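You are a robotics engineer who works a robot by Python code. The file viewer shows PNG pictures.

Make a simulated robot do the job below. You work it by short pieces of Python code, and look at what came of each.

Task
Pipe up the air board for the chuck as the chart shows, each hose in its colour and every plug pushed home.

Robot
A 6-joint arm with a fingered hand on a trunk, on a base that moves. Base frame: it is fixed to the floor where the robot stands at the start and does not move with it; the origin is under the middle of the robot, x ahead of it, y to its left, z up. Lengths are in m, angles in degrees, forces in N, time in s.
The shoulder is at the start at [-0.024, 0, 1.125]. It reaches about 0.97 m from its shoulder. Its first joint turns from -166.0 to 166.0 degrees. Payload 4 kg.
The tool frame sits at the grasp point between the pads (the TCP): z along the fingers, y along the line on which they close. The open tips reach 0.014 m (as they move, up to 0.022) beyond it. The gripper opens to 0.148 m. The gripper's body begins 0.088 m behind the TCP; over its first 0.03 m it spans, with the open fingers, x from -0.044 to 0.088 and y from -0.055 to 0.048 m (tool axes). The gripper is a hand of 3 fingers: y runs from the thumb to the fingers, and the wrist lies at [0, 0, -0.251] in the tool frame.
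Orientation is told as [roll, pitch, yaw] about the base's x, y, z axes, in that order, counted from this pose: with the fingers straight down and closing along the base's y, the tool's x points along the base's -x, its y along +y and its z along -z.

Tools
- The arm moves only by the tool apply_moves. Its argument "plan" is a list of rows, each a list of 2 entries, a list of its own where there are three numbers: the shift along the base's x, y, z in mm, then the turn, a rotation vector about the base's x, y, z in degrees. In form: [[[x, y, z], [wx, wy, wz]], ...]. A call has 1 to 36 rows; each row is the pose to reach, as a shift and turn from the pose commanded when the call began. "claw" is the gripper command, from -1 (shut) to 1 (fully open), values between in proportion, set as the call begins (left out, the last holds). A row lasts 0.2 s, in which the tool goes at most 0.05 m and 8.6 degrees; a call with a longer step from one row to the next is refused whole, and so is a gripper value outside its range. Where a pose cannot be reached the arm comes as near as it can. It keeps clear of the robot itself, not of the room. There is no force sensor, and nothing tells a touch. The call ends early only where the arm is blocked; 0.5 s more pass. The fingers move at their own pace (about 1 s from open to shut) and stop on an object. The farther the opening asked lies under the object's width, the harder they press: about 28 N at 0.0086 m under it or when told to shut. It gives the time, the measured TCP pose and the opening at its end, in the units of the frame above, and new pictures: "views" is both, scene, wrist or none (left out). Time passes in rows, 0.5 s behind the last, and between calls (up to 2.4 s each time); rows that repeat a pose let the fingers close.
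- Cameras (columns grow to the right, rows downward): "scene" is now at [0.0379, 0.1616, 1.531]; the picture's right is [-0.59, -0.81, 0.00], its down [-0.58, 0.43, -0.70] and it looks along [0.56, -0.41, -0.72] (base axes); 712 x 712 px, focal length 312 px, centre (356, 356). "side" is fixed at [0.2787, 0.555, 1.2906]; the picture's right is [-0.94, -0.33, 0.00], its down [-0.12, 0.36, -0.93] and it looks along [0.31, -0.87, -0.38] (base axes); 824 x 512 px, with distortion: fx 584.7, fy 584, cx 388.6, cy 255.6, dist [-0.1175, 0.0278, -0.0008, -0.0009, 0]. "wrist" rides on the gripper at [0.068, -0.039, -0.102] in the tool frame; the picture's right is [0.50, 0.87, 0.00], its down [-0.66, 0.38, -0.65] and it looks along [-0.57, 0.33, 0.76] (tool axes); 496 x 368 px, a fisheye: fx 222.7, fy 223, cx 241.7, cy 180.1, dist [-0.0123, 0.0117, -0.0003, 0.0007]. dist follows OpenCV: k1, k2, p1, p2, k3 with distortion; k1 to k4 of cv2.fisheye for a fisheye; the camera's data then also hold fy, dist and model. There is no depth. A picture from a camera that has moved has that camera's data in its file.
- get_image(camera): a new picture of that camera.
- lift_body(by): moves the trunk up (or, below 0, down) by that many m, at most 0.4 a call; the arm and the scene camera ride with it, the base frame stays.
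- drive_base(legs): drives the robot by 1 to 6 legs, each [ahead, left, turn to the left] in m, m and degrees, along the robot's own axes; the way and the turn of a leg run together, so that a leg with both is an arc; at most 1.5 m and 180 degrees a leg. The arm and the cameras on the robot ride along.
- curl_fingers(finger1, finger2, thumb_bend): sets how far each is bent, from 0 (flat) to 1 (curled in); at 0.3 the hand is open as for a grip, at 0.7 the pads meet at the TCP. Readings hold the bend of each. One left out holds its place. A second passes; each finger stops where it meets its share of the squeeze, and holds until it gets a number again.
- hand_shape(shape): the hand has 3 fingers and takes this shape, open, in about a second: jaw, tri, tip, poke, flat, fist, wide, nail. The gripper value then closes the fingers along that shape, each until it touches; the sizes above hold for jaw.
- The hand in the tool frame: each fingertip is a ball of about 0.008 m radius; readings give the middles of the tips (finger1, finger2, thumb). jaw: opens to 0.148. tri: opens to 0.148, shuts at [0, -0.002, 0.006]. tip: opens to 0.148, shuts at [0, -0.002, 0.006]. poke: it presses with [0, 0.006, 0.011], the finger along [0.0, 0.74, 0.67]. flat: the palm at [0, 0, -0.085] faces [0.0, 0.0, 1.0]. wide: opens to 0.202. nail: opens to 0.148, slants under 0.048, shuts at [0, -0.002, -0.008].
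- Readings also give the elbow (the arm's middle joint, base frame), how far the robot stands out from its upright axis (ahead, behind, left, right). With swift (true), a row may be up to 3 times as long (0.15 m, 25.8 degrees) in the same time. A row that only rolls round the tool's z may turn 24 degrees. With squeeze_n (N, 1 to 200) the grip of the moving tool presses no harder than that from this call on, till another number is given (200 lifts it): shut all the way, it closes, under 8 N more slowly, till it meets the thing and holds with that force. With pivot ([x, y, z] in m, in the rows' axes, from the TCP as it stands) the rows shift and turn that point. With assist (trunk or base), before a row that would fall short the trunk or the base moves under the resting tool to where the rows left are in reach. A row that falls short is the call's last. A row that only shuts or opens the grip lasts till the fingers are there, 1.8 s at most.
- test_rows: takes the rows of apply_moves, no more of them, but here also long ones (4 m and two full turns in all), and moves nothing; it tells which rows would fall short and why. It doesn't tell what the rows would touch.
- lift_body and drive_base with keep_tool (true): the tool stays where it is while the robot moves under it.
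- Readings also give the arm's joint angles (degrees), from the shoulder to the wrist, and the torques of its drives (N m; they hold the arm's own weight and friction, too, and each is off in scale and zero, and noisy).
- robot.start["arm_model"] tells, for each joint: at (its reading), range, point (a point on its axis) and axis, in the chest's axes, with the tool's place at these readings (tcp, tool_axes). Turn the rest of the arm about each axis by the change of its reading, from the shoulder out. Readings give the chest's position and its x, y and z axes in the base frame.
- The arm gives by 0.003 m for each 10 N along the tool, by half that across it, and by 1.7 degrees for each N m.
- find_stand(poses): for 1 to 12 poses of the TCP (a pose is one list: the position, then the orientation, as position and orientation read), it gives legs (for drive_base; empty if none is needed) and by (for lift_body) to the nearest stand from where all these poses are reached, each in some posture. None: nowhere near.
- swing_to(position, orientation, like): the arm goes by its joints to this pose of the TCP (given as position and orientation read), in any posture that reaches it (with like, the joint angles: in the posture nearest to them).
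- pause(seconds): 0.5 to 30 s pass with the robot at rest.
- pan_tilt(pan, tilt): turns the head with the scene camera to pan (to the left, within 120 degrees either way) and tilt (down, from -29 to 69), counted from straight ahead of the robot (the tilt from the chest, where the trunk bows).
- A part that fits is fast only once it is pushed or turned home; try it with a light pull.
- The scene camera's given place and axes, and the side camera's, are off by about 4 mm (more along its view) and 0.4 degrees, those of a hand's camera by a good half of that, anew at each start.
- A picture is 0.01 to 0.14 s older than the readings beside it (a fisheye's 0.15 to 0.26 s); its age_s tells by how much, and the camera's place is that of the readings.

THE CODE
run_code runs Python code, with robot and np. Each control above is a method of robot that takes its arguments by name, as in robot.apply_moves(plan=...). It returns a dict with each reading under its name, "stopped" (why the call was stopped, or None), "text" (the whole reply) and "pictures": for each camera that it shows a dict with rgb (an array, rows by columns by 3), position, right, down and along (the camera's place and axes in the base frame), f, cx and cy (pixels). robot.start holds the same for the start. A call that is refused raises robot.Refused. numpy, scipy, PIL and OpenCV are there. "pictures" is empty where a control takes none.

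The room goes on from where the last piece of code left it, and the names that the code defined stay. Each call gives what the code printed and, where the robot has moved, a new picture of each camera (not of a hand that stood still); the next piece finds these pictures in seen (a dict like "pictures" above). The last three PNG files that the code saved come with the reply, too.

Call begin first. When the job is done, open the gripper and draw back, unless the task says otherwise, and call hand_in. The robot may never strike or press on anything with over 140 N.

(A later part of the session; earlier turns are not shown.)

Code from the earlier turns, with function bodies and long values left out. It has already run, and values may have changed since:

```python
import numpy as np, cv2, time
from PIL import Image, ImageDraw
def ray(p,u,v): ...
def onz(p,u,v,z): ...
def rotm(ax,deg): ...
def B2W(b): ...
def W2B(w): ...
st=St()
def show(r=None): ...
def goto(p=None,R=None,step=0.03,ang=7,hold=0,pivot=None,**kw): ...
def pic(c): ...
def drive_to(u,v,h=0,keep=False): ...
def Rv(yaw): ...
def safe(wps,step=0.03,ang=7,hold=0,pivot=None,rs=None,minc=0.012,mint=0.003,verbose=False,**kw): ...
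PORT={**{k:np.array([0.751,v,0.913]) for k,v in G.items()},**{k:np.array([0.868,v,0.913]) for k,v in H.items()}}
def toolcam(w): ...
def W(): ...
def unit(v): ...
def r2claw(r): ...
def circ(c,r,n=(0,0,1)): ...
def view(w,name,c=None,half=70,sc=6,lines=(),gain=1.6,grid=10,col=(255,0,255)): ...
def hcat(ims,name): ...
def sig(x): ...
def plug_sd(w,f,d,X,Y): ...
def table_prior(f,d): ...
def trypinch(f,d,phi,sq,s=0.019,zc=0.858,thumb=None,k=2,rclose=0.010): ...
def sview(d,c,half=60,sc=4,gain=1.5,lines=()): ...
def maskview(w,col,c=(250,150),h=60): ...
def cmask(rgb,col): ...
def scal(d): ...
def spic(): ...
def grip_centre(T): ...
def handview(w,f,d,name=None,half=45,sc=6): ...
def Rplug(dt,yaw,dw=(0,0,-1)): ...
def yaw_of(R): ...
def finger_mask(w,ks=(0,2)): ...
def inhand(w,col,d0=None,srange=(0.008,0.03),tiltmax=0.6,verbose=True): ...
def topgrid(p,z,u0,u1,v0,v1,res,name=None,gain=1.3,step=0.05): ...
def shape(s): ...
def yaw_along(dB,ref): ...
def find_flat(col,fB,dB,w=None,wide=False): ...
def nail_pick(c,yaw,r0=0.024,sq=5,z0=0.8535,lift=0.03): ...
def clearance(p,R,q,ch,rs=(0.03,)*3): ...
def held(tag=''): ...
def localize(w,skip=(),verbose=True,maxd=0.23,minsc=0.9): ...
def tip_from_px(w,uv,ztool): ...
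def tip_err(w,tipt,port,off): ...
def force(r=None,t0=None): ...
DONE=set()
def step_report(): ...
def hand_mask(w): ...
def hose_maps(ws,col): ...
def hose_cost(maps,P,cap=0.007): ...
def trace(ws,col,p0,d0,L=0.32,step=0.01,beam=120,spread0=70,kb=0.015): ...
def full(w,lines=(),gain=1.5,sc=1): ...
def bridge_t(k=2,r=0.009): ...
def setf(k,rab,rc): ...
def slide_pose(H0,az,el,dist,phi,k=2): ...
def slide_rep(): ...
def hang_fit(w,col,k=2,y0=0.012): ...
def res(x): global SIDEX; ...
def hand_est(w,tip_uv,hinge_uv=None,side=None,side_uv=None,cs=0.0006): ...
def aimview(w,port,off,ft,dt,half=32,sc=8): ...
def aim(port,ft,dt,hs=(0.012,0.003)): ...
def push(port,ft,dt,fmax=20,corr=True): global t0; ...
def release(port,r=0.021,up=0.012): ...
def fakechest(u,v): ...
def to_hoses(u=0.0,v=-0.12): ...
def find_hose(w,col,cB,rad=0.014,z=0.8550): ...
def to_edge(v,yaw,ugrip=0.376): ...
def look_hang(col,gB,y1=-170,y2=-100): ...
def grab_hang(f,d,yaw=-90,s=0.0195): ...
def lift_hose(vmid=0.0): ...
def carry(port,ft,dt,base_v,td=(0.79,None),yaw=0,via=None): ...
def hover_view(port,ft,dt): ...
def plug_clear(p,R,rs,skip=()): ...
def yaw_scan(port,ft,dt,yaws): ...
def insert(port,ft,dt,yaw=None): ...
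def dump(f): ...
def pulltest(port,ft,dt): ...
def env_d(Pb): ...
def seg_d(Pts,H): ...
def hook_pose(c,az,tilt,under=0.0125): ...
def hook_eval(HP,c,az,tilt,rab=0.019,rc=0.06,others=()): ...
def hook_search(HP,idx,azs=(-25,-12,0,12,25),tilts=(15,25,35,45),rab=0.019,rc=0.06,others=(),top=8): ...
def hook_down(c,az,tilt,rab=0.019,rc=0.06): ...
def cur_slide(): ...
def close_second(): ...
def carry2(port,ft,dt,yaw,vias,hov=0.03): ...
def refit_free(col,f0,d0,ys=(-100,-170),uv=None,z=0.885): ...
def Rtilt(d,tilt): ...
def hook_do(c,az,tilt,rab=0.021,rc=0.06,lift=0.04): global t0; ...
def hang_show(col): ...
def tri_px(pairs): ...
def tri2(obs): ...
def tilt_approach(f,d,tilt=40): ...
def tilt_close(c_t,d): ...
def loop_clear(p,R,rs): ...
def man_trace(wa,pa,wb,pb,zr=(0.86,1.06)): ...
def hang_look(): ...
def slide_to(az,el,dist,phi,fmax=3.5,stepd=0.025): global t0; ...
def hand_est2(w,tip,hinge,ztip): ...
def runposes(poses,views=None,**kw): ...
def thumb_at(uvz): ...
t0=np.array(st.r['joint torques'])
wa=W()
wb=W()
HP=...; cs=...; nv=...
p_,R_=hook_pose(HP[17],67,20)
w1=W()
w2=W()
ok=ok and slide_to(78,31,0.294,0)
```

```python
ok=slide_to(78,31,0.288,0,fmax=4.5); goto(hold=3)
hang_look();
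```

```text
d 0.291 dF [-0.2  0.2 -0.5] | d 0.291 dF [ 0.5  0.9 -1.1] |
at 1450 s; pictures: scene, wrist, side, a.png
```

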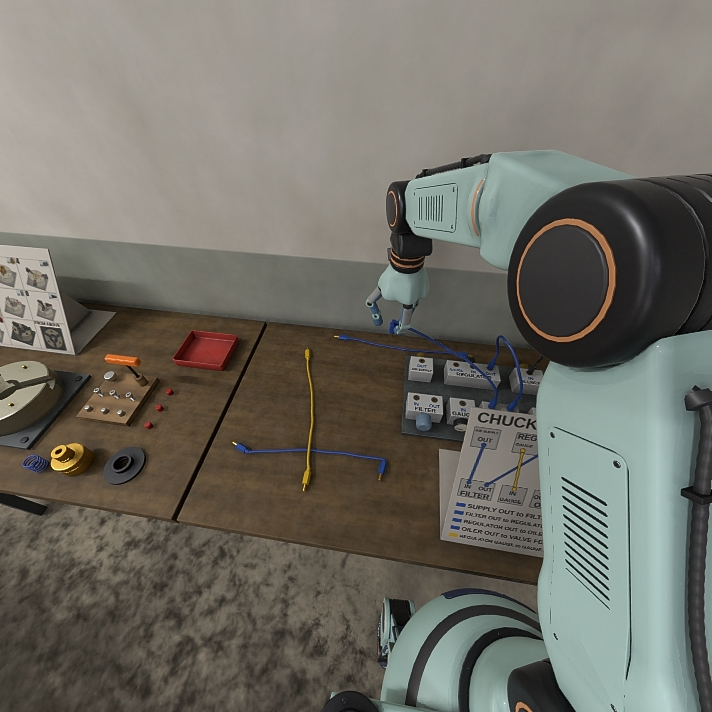

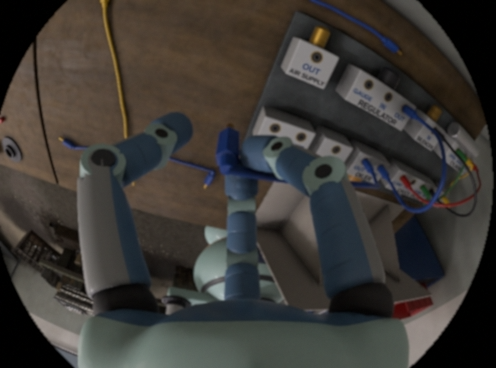

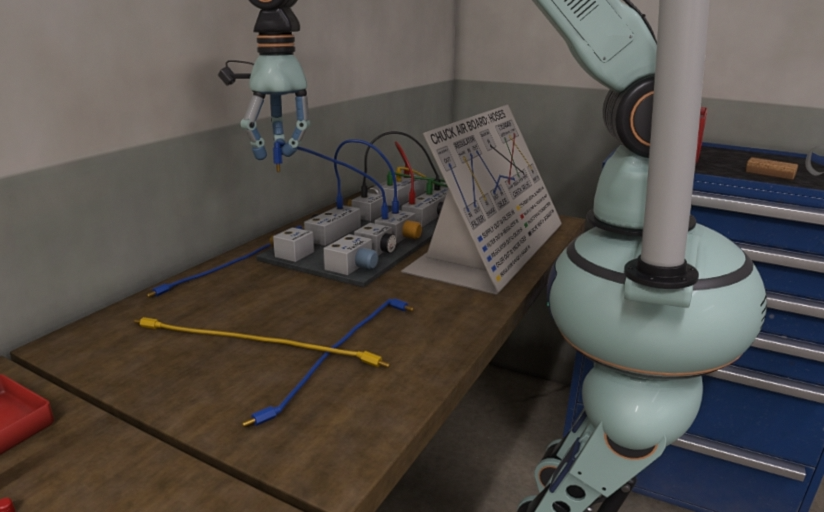

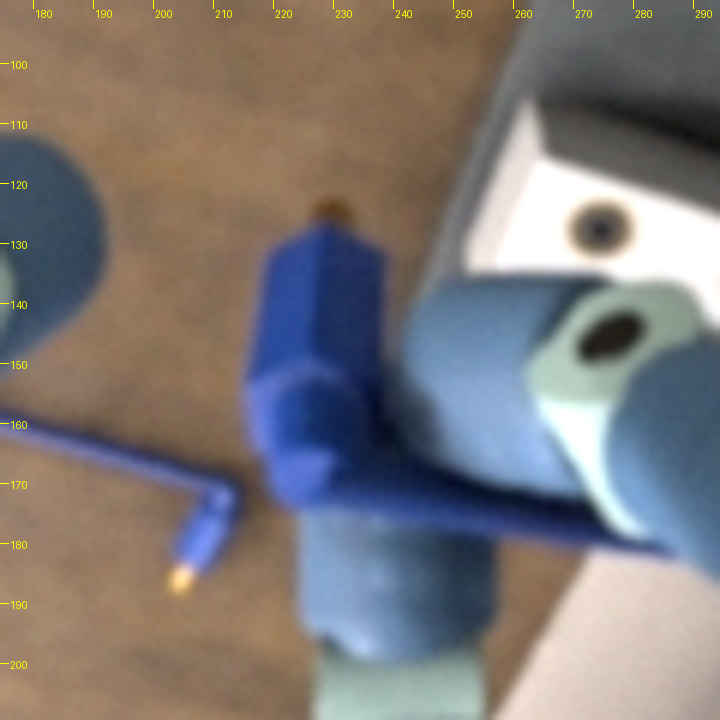

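```python
ok=slide_to(78,36,0.291,0,fmax=4.5); goto(hold=2)
w0=W()
w=close_second(); s_=spic()
hcat([view(toolcam(w0),None,c=(235,150),half=50,sc=4,gain=2),view(toolcam(w),None,c=(240,150),half=40,sc=8,gain=2.2,grid=5),sview(s_,st.p,25,12)],'a.png')
```

```text
d 0.292 dF [-0.2  0.3  0.3] | 
[[7.5, 3.2, 5.8], [-7.3, 2.8, 5.8], [0.9, -33.3, 9.1]]
[[6.1, 5.5, 5.2], [-7.1, 4.4, 5.7], [-0.1, -20.5, 8.7]]
[[5.1, 5.6, 4.7], [-4.9, 4.3, 5.1], [0.1, -17.1, 7.7]]
held  c [ 1.5 -5.5  5.8] rad 11.8 open 0.0045
at 1458 s; pictures: scene, wrist, side, a.png
```

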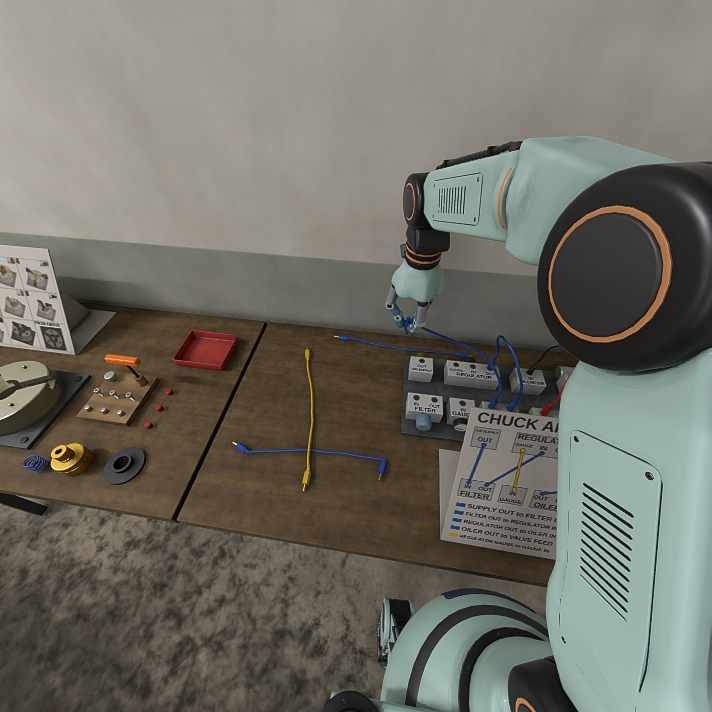

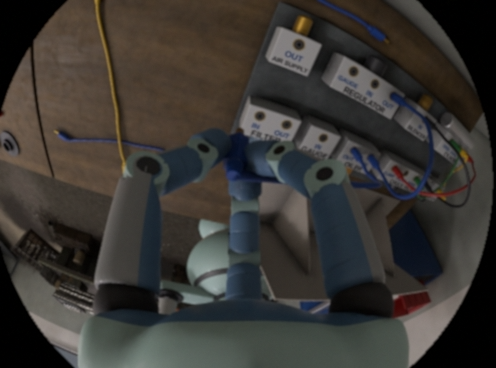

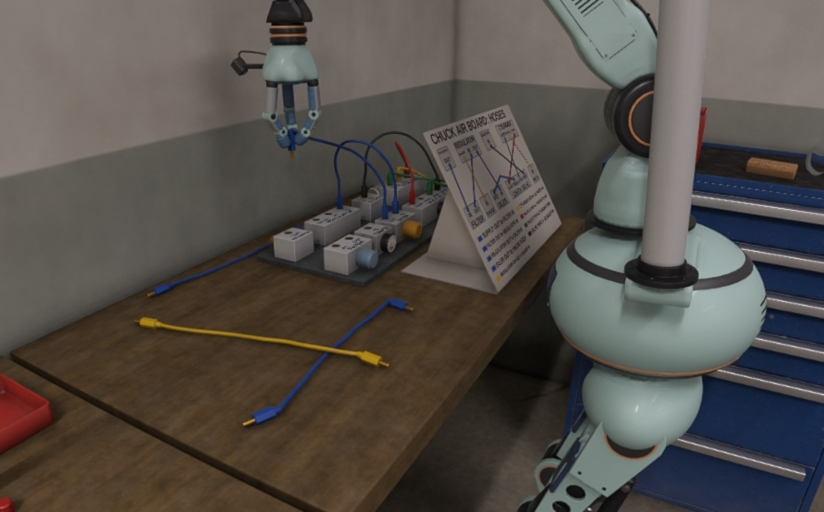

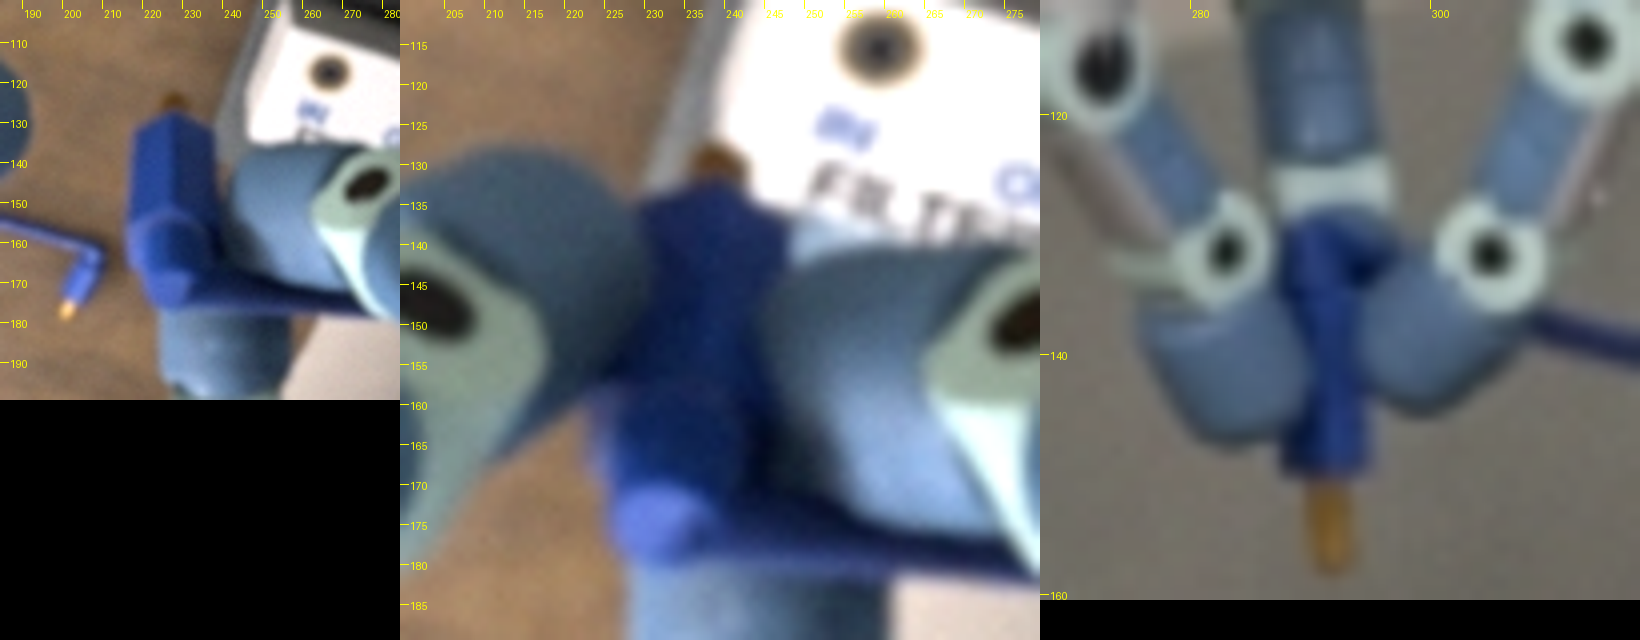

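```python
X,er=tri2([(w,(239,130.7)),(s_,(291.8,157.8))]); Xt=w['tR'].T@(X-w['tp']); print(er,(Xt*1000).round(1))
hand_est(w,(239,130.7),(231.7,174.5))
ft,dt=hand_est2(w,(239,130.7),(231.7,174.5),Xt[2]+0.0008)
tipt=ft+dt*0.014; P=PORT['v_feed']
yaw_scan('v_feed',ft,dt,[-100,-90,-80,-45,-38,-30,-22,22,30,38])
for y in (-90,-30,30):
    R_=Rplug(dt,y); print(y,loop_clear(B2W(P-[0,0,0.014])-R_@tipt,R_,[0.012]*3))
dump(yaw_scan)
```

```text
[[0.1, 0.1], [-0.0, 0.0]] [ 1.9 -3.5 36.6]
tip [ 1.3 -3.2 38.5] d [0.036 0.062 0.997] tilt 4.1 s 18.8 res 0.2
tip [ 1.6 -3.3 37.4] d [0.024 0.067 0.997]
plug clearance by yaw -100:9/4 -90:13/11 -80:9/5 -45:-2/-10 -38:-0/-5 -30:3/0 -22:5/3 22:6/4 30:4/1 38:1/-5
-90 {'green': 89, 'yellow1': 111, 'red': -10, 'black': -3, 'blue1': 52}
-30 {'green': 98, 'yellow1': 131, 'red': -7, 'black': 19, 'blue1': 71}
30 {'green': 103, 'yellow1': 125, 'red': -8, 'black': 18, 'blue1': 71}

 <build_list> =>o 
 yaws <get_iter> <for_iter to L2> =>y 
 Rplug + NULL dt, y ()2 =>R B2W + NULL PORT port <binary_subscr> <build_list> (0, 0, 0.002) <list_extend> <binary_op -> ()1 R, ft <binary_op @> <binary_op -> =>p, o append + NULL|self '%d:%.0f/%.0f' y plug_clear + NULL p, R tipr + NULL ()0 ()3 1000 <binary_op *> plug_clear + NULL p, R (0.021, 0.021, 0.021) ()3 1000 <binary_op *> <build_tuple> <binary_op %> ()1 <jump_backward to L1> 
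 <end_for> 
 print + NULL 'plug clearance by yaw' ' ' join + NULL|self o ()1 ()2 <return_const None>
at 1458 s; pictures: none, as the robot has not moved
```

```python
safe([(B2W([0.79,-0.30,1.17]),Rv(-160)),(B2W([0.765,-0.39,1.20]),Rv(-90))],step=0.012,ang=6,hold=1); held()
drive_to(0.272,-0.50,0,keep=True); held()
carry2('v_feed',ft,dt,-22,[(0.75,-0.48,1.185,-40),(0.748,-0.555,1.13),(0.748,-0.568,1.06)],hov=0.06)
w=hover_view('v_feed',ft,dt)
```

```text
held  c [ 1.5 -5.5  5.8] rad 11.8 open 0.0045
base (array([ 0.2788, -0.4956]), 0.5) None chest [ 0.2418 -0.5005  1.1694] [0.539, 0.26, 0.334, 0.26]
held  c [ 1.5 -5.5  5.8] rad 11.8 open 0.0045
max dist 0.25628219945279485
held  c [ 1.8 -5.5  5.8] rad 11.8 open 0.0045
loc ['v_feed'] [[0.4, 0.1]] -> [0.44 0.08]
at 1472 s; pictures: scene, wrist, side, a.png
```

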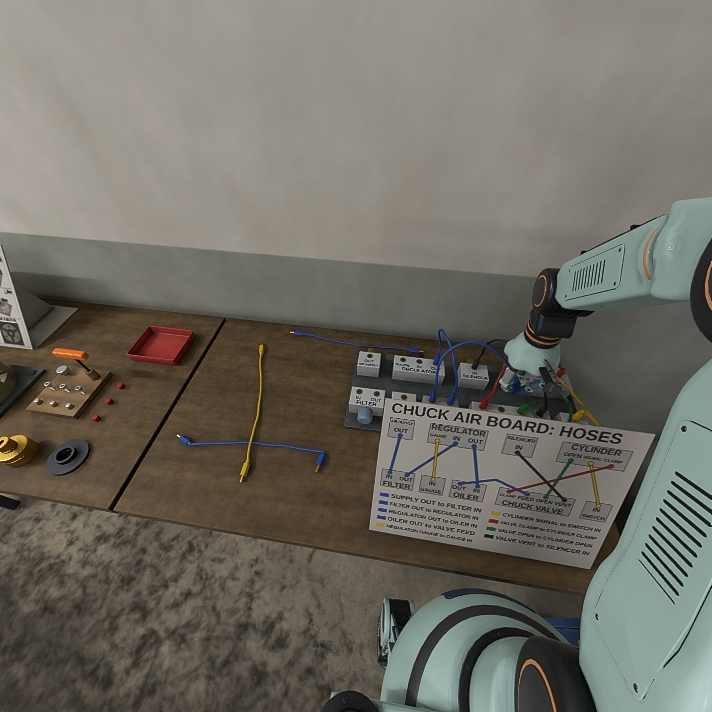

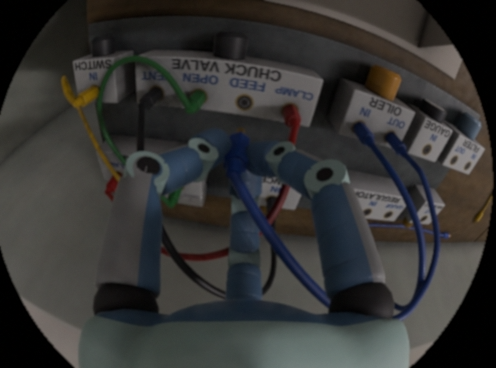

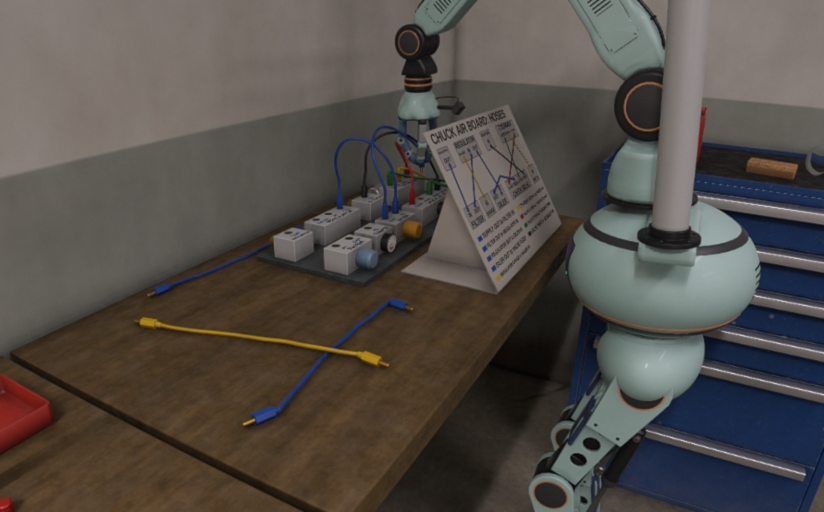

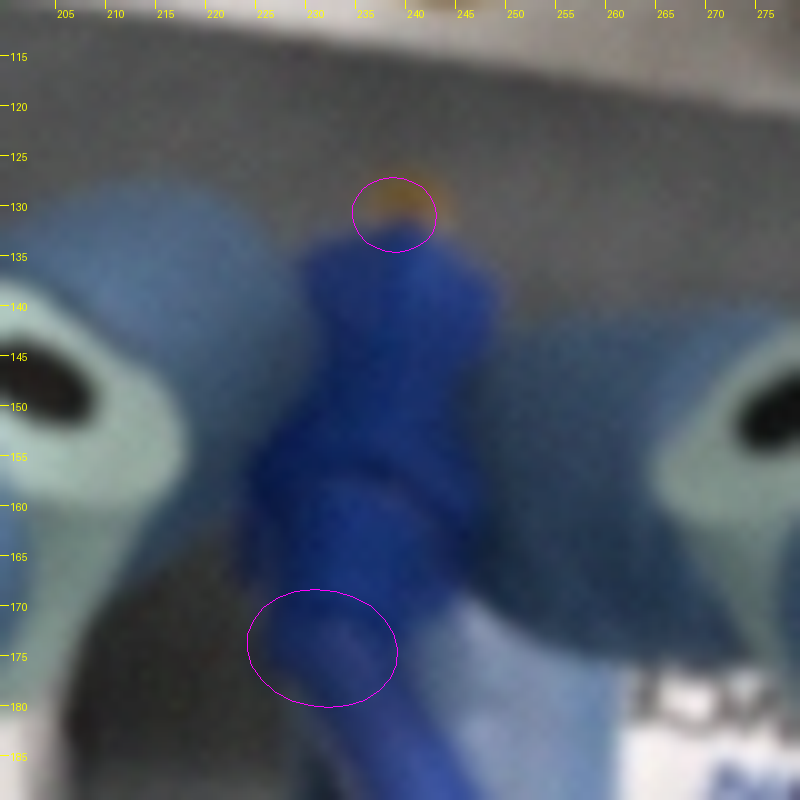

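```python
ft,dt=hand_est2(w,(240,130.5),(232.6,174),0.0374)
print(insert('v_feed',ft,dt,-22)); show()
```

```text
tip [ 2.1 -2.8 37.4] d [0.023 0.072 0.997]
held  c [ 1.8 -5.5  5.8] rad 11.8 open 0.0045
loc ['v_feed'] [[0.6, -0.5]] -> [ 0.63 -0.51]
err [-1.2  1.1 28.9]
loc ['v_feed'] [[0.2, -0.6]] -> [ 0.24 -0.64]
err [ 0.6 -0.2 13.7]
no ports seen
err [1.4 0.8 3.4]
push depth:F -0.1:-0(0,-0) 1.9:0(-0,-0) 3.0:3(0,0) 4.4:2(-0,-0) 5.1:5(-1,1) 9.3:4(-1,1) 9.1:8(-3,1) 9.6:8(-2,2) 10.3:12(-1,2) 11.4:14(-3,2) 15.8:12(-2,1) 16.1:16(-2,2) 17.0:19(-3,1) 17.4:22(-3,-0)
held  c [ 4.  -4.8  5.1] rad 11.9 open 0.0065
pull depth:F 16.5:2 14.6:-2 14.4:-4 14.2:-7 15.1:7 14.3:-2 HOLDS
True
t 1489.8 B [ 0.7574 -0.5661  0.9395] ori [-4.2, -1.5, -32.1] open 0.0258 bend [0.63, 0.63, 0.63] q [6.4, 32.6, 0.0, 107.3, -6.7, 36.2, -67.9] stop None
at 1490 s; pictures: scene, wrist, side, a.png
```

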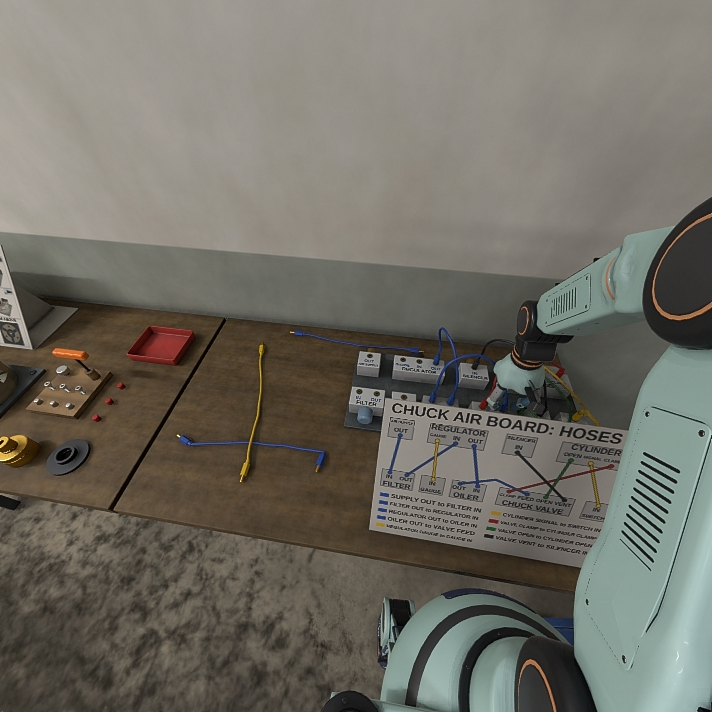

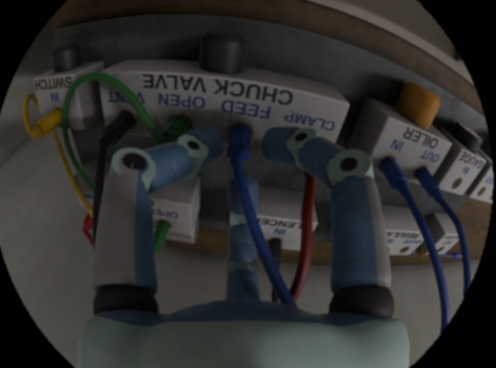

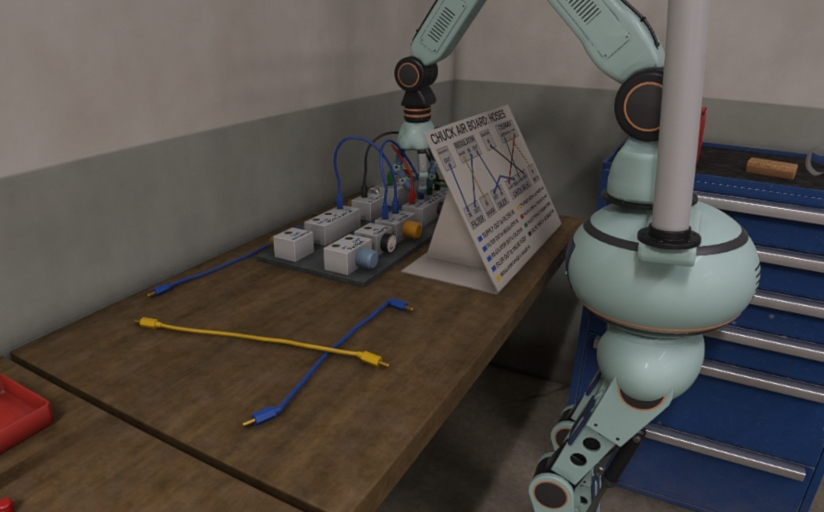

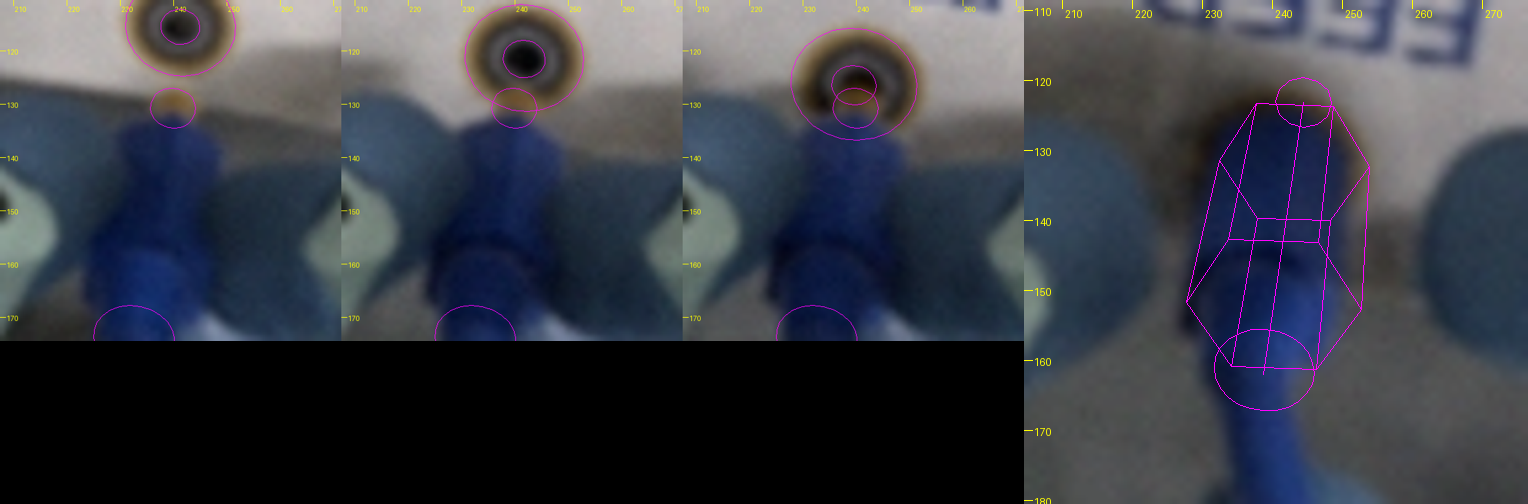

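```python
t0=np.array(st.r['joint torques'])
for k in range(3):
    goto(st.cp+[0,0,0.025],step=0.008,hold=1); print(force(t0=t0))
goto(claw=r2claw(0.028),hold=2)
goto(st.cp+[0,0,0.13],step=0.012,hold=1); print(force(t0=t0))
s1=spic()
safe([(B2W([0.80,-0.45,1.2]),Rv(-60))],hold=1,claw=0.2,rs=[0.05]*3)
drive_to(0.272,-0.12,0)
safe([(B2W([0.90,-0.04,1.05]),Rv(-90)),(B2W([0.965,-0.02,0.93]),Rv(-90)),(B2W([0.965,-0.02,0.895]),Rv(-90))],ang=8,hold=1,rs=[0.05]*3,verbose=True)
shape('nail'); goto(claw=0.2,hold=3)
w=W(); hcat([Image.fromarray(s1['rgb']),full(w,gain=1.8)],'a.png')
```

```text
[-0.1129 -0.4172 -1.4569]
[ 0.0812 -0.0668 -0.9073]
[ 0.3261 -0.1563 -1.18  ]
[ 0.0424  0.0505 -1.4226]
base (array([ 0.2715, -0.1386]), 0.9000000000000004) None chest [ 0.2317 -0.139   1.1711] [0.597, 0.26, 0.333, 0.26]
ikerr 0.0002 dq 9 marg 29 {'chart': 0.146, 'table': 0.031, 'blocks': 0.156, 'wall': 0.06, 'mast': 0.115, 'dome': 0.46} qend [-8. 73.  0. 31. -1. 72. 10.]
at 1509 s; pictures: scene, wrist, side, a.png
```

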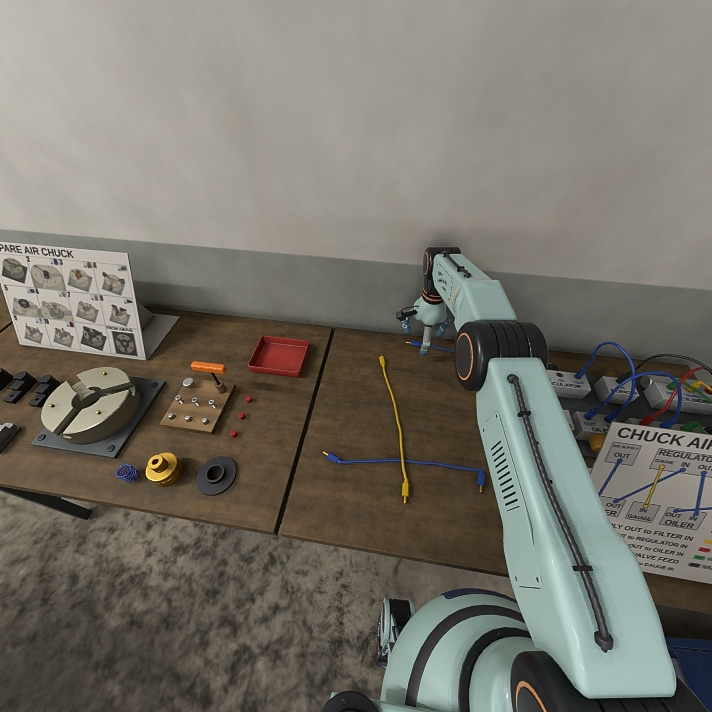

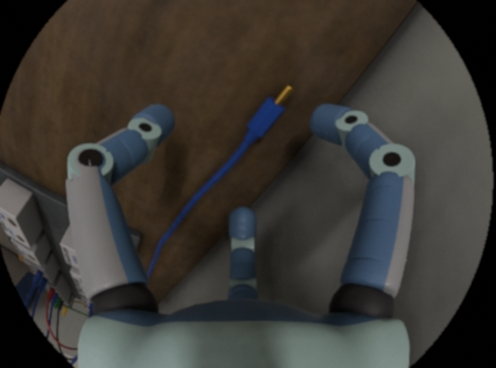

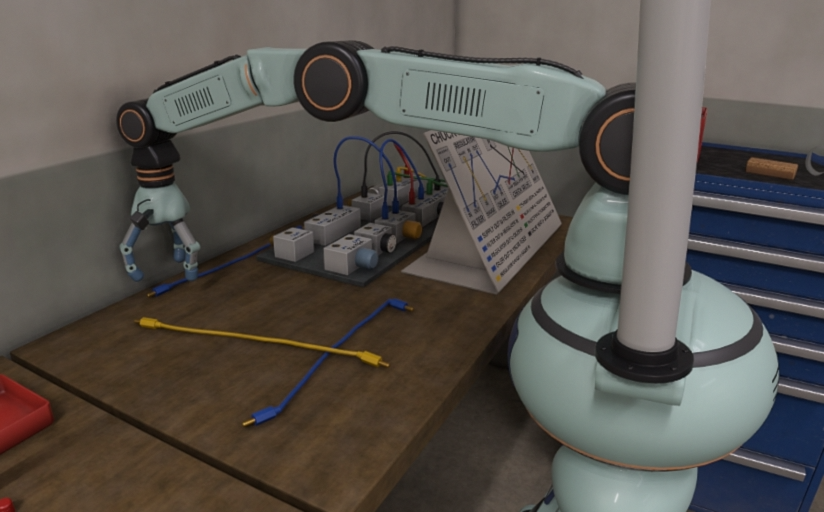

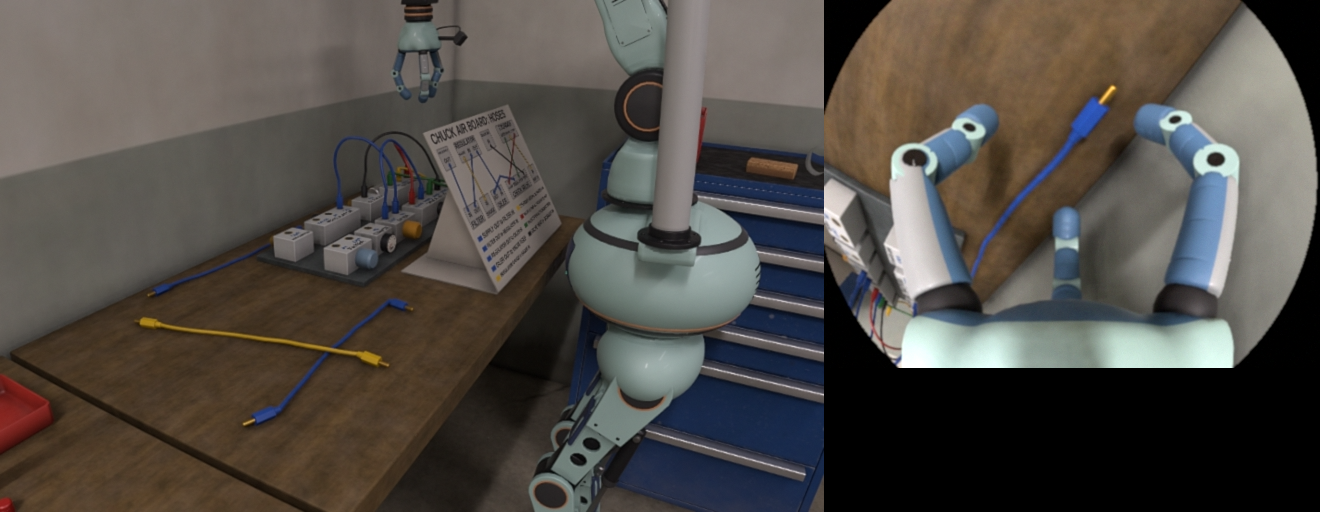

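```python
fg=W2B(onz(w,277,102,0.857)); hg=W2B(onz(w,248,138,0.857)); print(fg,hg)
out=find_flat('blue',fg[:2],unit(fg-hg)[:2],w); f,d=out[0],out[1]
hc,hd=find_hose(w,'blue',W2B(f-d*0.052)); yw=yaw_along(W2B(hd),-90); print(yw)
hcat([st.pv,full(w,[circ(hc,0.004)])],'a.png')
s_=spic(); sc_=pic('scene')
def edge_rows(img,cols,r0,r1):
    o=[]
    for c_,(a_,b_) in zip(cols,zip(r0,r1)):
        col=img[a_:b_,c_-3:c_+4].astype(float).mean(1); g=np.convolve(col[:,0]-0.9*col[:,1],[1,1,0,-1,-1],'same')[3:-3]
        o.append((c_,a_+3+np.argmin(g)))
    return o
ps=edge_rows(s_['rgb'],[30,250,400],[160,110,80],[195,140,105]); pc=edge_rows(sc_['rgb'],[200,330,600],[235,245,270],[270,280,305]); print(ps,pc)
def uz(p_,uv):
    r_=ray(p_,*uv); r_=W2B(r_ if np.ndim(r_)==1 else r_[1]); o_=W2B(np.array(p_['position'])); return o_[0],o_[2],r_[2]/r_[0]
a_=[uz(s_,q) for q in ps]; b_=[uz(sc_,q) for q in pc]; print(a_,b_)
a1=np.mean(a_,0); b1=np.mean(b_,0)
uw=(b1[1]-b1[2]*b1[0]-a1[1]+a1[2]*a1[0])/(a1[2]-b1[2]); print('wall u',uw,'z',a1[1]+a1[2]*(uw-a1[0]))
```

```text
[0.974  0.0149 0.857 ] [ 0.9718 -0.0193  0.857 ]
flat plug [0.974  0.0145 0.8565] [0.0457 0.999  0.0001] e 0.12
hose [ 0.9726 -0.0375  0.855 ] [0.0809 0.9967 0.    ] width 5.9
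-94.63867288718399
[(30, np.int64(170)), (250, np.int64(121)), (400, np.int64(99))] [(200, np.int64(246)), (330, np.int64(257)), (600, np.int64(280))]
[(np.float64(0.1756285178718654), np.float64(1.2952622753491287), np.float64(-0.22680345980724903)), (np.float64(0.1756285178718654), np.float64(1.2952622753491287), np.float64(-0.23060936023821074)), (np.float64(0.1756285178718654), np.float64(1.2952622753491287), np.float64(-0.2648612047011315))] [(np.float64(0.3092163568338546), np.float64(1.5669), np.float64(-0.6583696232399628)), (np.float64(0.3092163568338546), np.float64(1.5669), np.float64(-0.6545432999763)), (np.float64(0.3092163568338546), np.float64(1.5669), np.float64(-0.6482100608354465))]
wall u 1.0448994223207897 z 1.0859783437653174
at 1509 s; pictures: a.png
```

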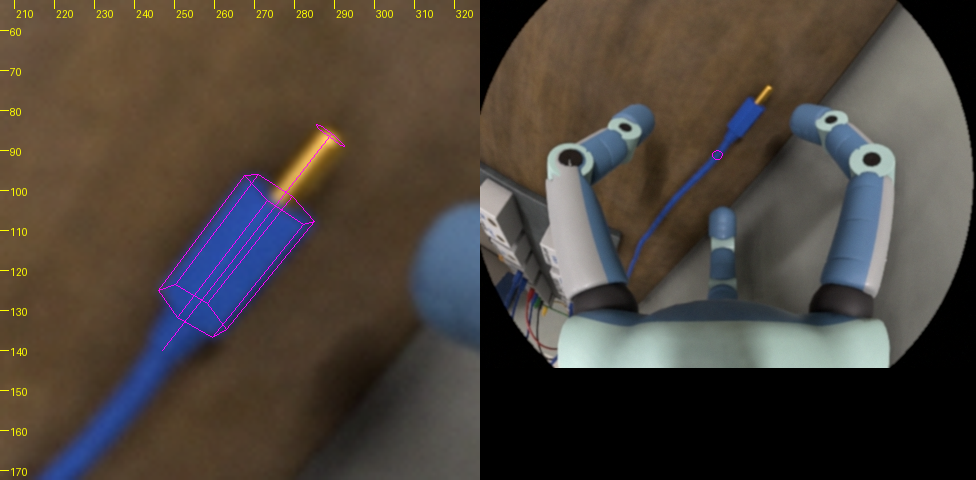

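```python
_env2=env_d
def env_d(Pb):
    o=_env2(Pb); o['wall']=1.04-Pb[:,0]; return o
_Rv=Rv
TL=rotm(B2W([0,-1,0]),5)
print(W2B((TL@_Rv(yw))[:,2]))
try:
    Rv=lambda y: TL@_Rv(y)
    assert W2B(Rv(yw)[:,2])[0]>0
    goto(st.cp+B2W([0,0,0.0]),Rv(yw),hold=1,claw=r2claw(0.03))
    nail_pick(hc,yw,r0=0.021,z0=0.8545,lift=0.035)
finally:
    Rv=_Rv
show()
```

```text
[ 0.0872 -0.     -0.9962]
down dz 0.4 [0.8647 0.8647 0.861 ] [ 0.32  0.61  0.04 -0.35  0.12  0.02 -0.05]
shut [[0.0074, 0.0057, -0.0062], [-0.0082, 0.0044, -0.0059], [-0.0005, -0.0098, -0.0066]] 0.0001
lift [[0.0074, 0.0057, -0.0062], [-0.0082, 0.0044, -0.0059], [-0.0005, -0.0098, -0.0066]] 0.0001
t 1515.8 B [ 0.9753 -0.0365  0.8913] ori [4.9, 0.2, -104.4] open 0.0001 bend [0.73, 0.73, 0.63] q [-7.3, 68.0, 0.0, 42.2, -1.6, 60.9, 13.4] stop None
at 1516 s; pictures: scene, wrist, side
```

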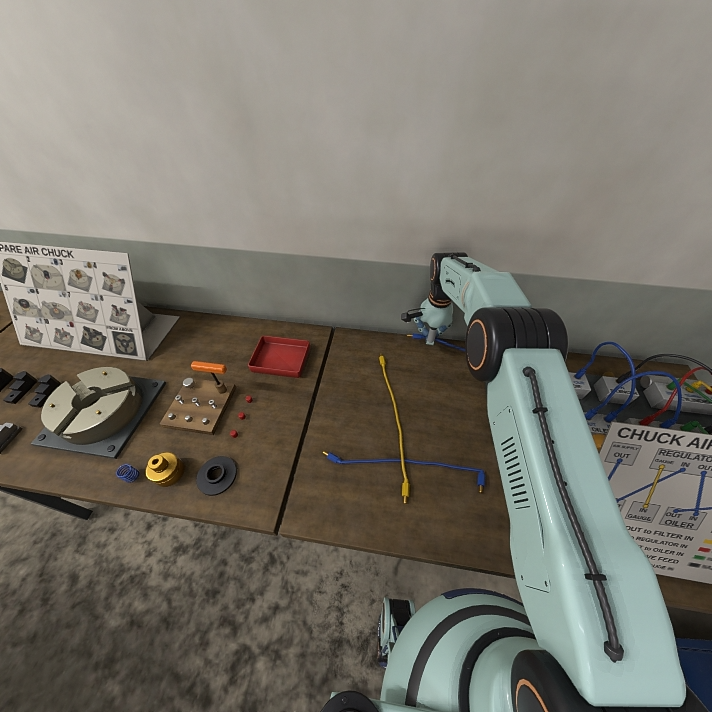

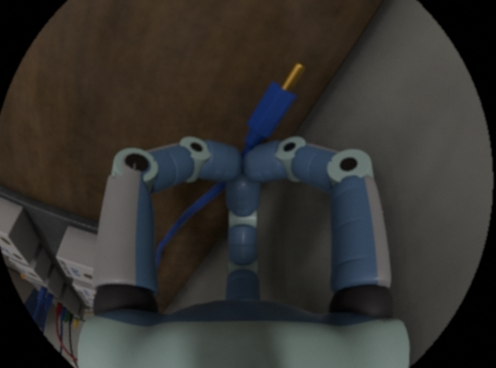

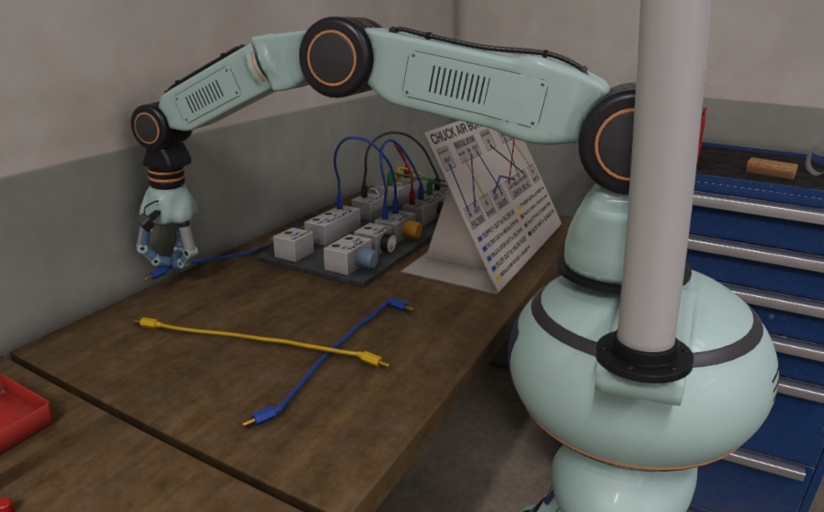

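```python
import inspect
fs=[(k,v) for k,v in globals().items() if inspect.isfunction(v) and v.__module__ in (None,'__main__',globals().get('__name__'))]
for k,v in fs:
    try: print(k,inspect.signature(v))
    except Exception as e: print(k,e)
show()
print(PORT); print(DONE)
```

```text
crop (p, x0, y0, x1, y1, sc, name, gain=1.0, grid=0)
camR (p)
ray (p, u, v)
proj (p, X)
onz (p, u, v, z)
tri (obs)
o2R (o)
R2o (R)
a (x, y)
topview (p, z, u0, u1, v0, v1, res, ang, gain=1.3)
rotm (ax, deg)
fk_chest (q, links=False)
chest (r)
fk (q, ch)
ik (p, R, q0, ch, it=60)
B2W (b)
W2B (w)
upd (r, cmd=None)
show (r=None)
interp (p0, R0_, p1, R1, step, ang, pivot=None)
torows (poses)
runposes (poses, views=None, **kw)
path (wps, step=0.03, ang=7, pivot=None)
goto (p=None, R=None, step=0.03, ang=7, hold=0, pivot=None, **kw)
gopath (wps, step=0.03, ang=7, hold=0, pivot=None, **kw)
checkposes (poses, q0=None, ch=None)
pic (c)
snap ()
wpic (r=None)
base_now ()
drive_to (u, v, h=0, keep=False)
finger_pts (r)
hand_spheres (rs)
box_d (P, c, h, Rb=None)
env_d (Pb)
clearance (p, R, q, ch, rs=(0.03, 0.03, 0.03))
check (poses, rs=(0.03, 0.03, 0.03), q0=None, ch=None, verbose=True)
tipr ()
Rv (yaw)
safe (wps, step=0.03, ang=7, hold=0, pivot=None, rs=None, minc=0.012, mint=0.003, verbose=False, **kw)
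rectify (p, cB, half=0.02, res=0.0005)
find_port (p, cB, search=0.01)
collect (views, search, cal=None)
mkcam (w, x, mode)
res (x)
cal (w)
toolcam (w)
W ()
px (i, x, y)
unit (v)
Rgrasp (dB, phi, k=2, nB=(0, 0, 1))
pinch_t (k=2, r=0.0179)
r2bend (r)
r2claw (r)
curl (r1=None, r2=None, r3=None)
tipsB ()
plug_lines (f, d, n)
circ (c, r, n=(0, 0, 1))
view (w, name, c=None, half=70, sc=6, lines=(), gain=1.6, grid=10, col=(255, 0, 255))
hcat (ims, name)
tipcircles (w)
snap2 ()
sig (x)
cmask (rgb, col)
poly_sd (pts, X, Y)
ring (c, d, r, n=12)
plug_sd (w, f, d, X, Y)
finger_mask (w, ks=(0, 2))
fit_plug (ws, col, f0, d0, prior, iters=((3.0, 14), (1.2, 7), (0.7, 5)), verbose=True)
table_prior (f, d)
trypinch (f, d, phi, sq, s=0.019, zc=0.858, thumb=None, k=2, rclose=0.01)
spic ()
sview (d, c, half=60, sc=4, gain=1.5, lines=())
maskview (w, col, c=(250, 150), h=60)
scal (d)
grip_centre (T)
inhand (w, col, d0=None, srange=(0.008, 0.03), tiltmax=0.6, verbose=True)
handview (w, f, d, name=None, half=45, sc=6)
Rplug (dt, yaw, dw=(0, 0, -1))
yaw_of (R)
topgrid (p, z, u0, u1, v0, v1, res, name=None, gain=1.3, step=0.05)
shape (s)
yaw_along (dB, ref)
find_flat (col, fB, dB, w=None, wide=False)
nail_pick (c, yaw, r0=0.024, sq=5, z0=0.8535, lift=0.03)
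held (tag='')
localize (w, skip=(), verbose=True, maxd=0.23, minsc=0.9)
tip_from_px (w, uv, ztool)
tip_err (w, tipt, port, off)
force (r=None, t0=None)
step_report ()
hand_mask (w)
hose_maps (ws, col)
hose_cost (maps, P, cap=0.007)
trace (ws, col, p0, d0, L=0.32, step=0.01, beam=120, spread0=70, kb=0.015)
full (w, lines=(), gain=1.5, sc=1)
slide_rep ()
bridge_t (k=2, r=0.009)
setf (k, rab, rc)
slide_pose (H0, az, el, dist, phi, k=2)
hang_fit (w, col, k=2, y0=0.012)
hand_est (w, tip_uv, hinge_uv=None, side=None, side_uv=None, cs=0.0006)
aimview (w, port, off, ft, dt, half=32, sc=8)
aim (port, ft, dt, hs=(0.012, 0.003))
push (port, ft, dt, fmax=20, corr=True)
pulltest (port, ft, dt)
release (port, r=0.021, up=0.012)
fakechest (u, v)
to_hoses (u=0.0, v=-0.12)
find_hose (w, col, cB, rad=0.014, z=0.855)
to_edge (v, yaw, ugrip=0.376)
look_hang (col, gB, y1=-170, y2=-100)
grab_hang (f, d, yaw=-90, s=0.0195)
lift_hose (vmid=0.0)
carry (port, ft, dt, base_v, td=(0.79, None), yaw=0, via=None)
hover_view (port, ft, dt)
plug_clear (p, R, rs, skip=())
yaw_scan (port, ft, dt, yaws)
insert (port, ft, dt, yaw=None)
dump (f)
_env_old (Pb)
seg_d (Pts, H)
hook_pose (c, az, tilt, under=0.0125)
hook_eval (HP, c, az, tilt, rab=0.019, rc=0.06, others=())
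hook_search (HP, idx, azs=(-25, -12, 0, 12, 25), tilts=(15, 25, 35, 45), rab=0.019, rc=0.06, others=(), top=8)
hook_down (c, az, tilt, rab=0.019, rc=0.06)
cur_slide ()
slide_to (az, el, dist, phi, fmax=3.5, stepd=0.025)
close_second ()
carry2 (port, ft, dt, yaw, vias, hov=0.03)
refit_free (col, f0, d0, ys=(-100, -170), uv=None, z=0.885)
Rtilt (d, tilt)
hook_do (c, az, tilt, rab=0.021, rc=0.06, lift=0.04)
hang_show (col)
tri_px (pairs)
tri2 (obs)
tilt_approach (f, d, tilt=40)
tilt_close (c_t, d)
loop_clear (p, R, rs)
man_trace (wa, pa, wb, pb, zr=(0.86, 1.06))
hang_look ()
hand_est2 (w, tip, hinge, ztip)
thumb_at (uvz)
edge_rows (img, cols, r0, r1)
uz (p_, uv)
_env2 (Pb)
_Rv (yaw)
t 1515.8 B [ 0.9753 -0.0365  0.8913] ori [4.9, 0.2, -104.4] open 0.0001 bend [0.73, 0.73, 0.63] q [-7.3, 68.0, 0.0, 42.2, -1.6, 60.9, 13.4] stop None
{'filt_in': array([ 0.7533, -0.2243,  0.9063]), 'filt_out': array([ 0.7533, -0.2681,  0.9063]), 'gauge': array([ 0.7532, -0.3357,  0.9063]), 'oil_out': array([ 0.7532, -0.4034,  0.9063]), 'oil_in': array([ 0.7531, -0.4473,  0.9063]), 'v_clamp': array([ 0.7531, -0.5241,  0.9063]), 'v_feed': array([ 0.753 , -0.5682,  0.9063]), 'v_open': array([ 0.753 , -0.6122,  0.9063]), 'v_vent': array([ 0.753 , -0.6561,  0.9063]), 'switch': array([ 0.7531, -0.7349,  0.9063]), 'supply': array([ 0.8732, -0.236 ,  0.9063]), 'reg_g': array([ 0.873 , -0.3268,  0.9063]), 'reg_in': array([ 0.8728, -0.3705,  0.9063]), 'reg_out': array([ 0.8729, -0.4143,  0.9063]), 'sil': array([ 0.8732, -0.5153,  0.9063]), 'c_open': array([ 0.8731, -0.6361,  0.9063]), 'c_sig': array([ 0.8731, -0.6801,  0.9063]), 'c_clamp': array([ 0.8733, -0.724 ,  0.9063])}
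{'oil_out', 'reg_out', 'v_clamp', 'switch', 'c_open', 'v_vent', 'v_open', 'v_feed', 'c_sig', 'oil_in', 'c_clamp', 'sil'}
at 1516 s; pictures: none, as the robot has not moved
```

```python
import dis
w=W()
sp=robot.get_image(camera='scene')['pictures']['scene']
sd=spic()
from PIL import Image
Image.fromarray(sp['rgb']).resize((1068,1068)).save('sc.png')
Image.fromarray(sd['rgb']).save('sd.png')
full(w,sc=2).save('wr.png') if hasattr(full(w,sc=2),'save') else print(type(full(w,sc=2)))
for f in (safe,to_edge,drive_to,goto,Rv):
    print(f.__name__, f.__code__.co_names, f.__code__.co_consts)
```

```text
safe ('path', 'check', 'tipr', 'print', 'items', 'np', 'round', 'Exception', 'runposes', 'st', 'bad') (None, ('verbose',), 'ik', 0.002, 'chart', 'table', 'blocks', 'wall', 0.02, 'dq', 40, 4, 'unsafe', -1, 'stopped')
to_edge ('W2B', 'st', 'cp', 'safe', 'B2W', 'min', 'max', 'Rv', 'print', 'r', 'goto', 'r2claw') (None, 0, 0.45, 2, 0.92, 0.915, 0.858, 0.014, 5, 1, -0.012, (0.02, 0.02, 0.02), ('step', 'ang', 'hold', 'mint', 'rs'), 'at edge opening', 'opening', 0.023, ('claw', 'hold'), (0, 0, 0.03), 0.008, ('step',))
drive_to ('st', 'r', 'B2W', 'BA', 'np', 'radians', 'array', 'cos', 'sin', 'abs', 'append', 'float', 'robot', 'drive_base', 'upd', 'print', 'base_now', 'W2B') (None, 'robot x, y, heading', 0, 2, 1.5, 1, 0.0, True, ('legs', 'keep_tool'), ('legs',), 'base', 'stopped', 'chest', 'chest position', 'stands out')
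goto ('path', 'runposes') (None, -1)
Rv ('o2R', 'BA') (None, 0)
at 1516 s; pictures: scene, wrist, side, sc.png, sd.png, wr.png
```

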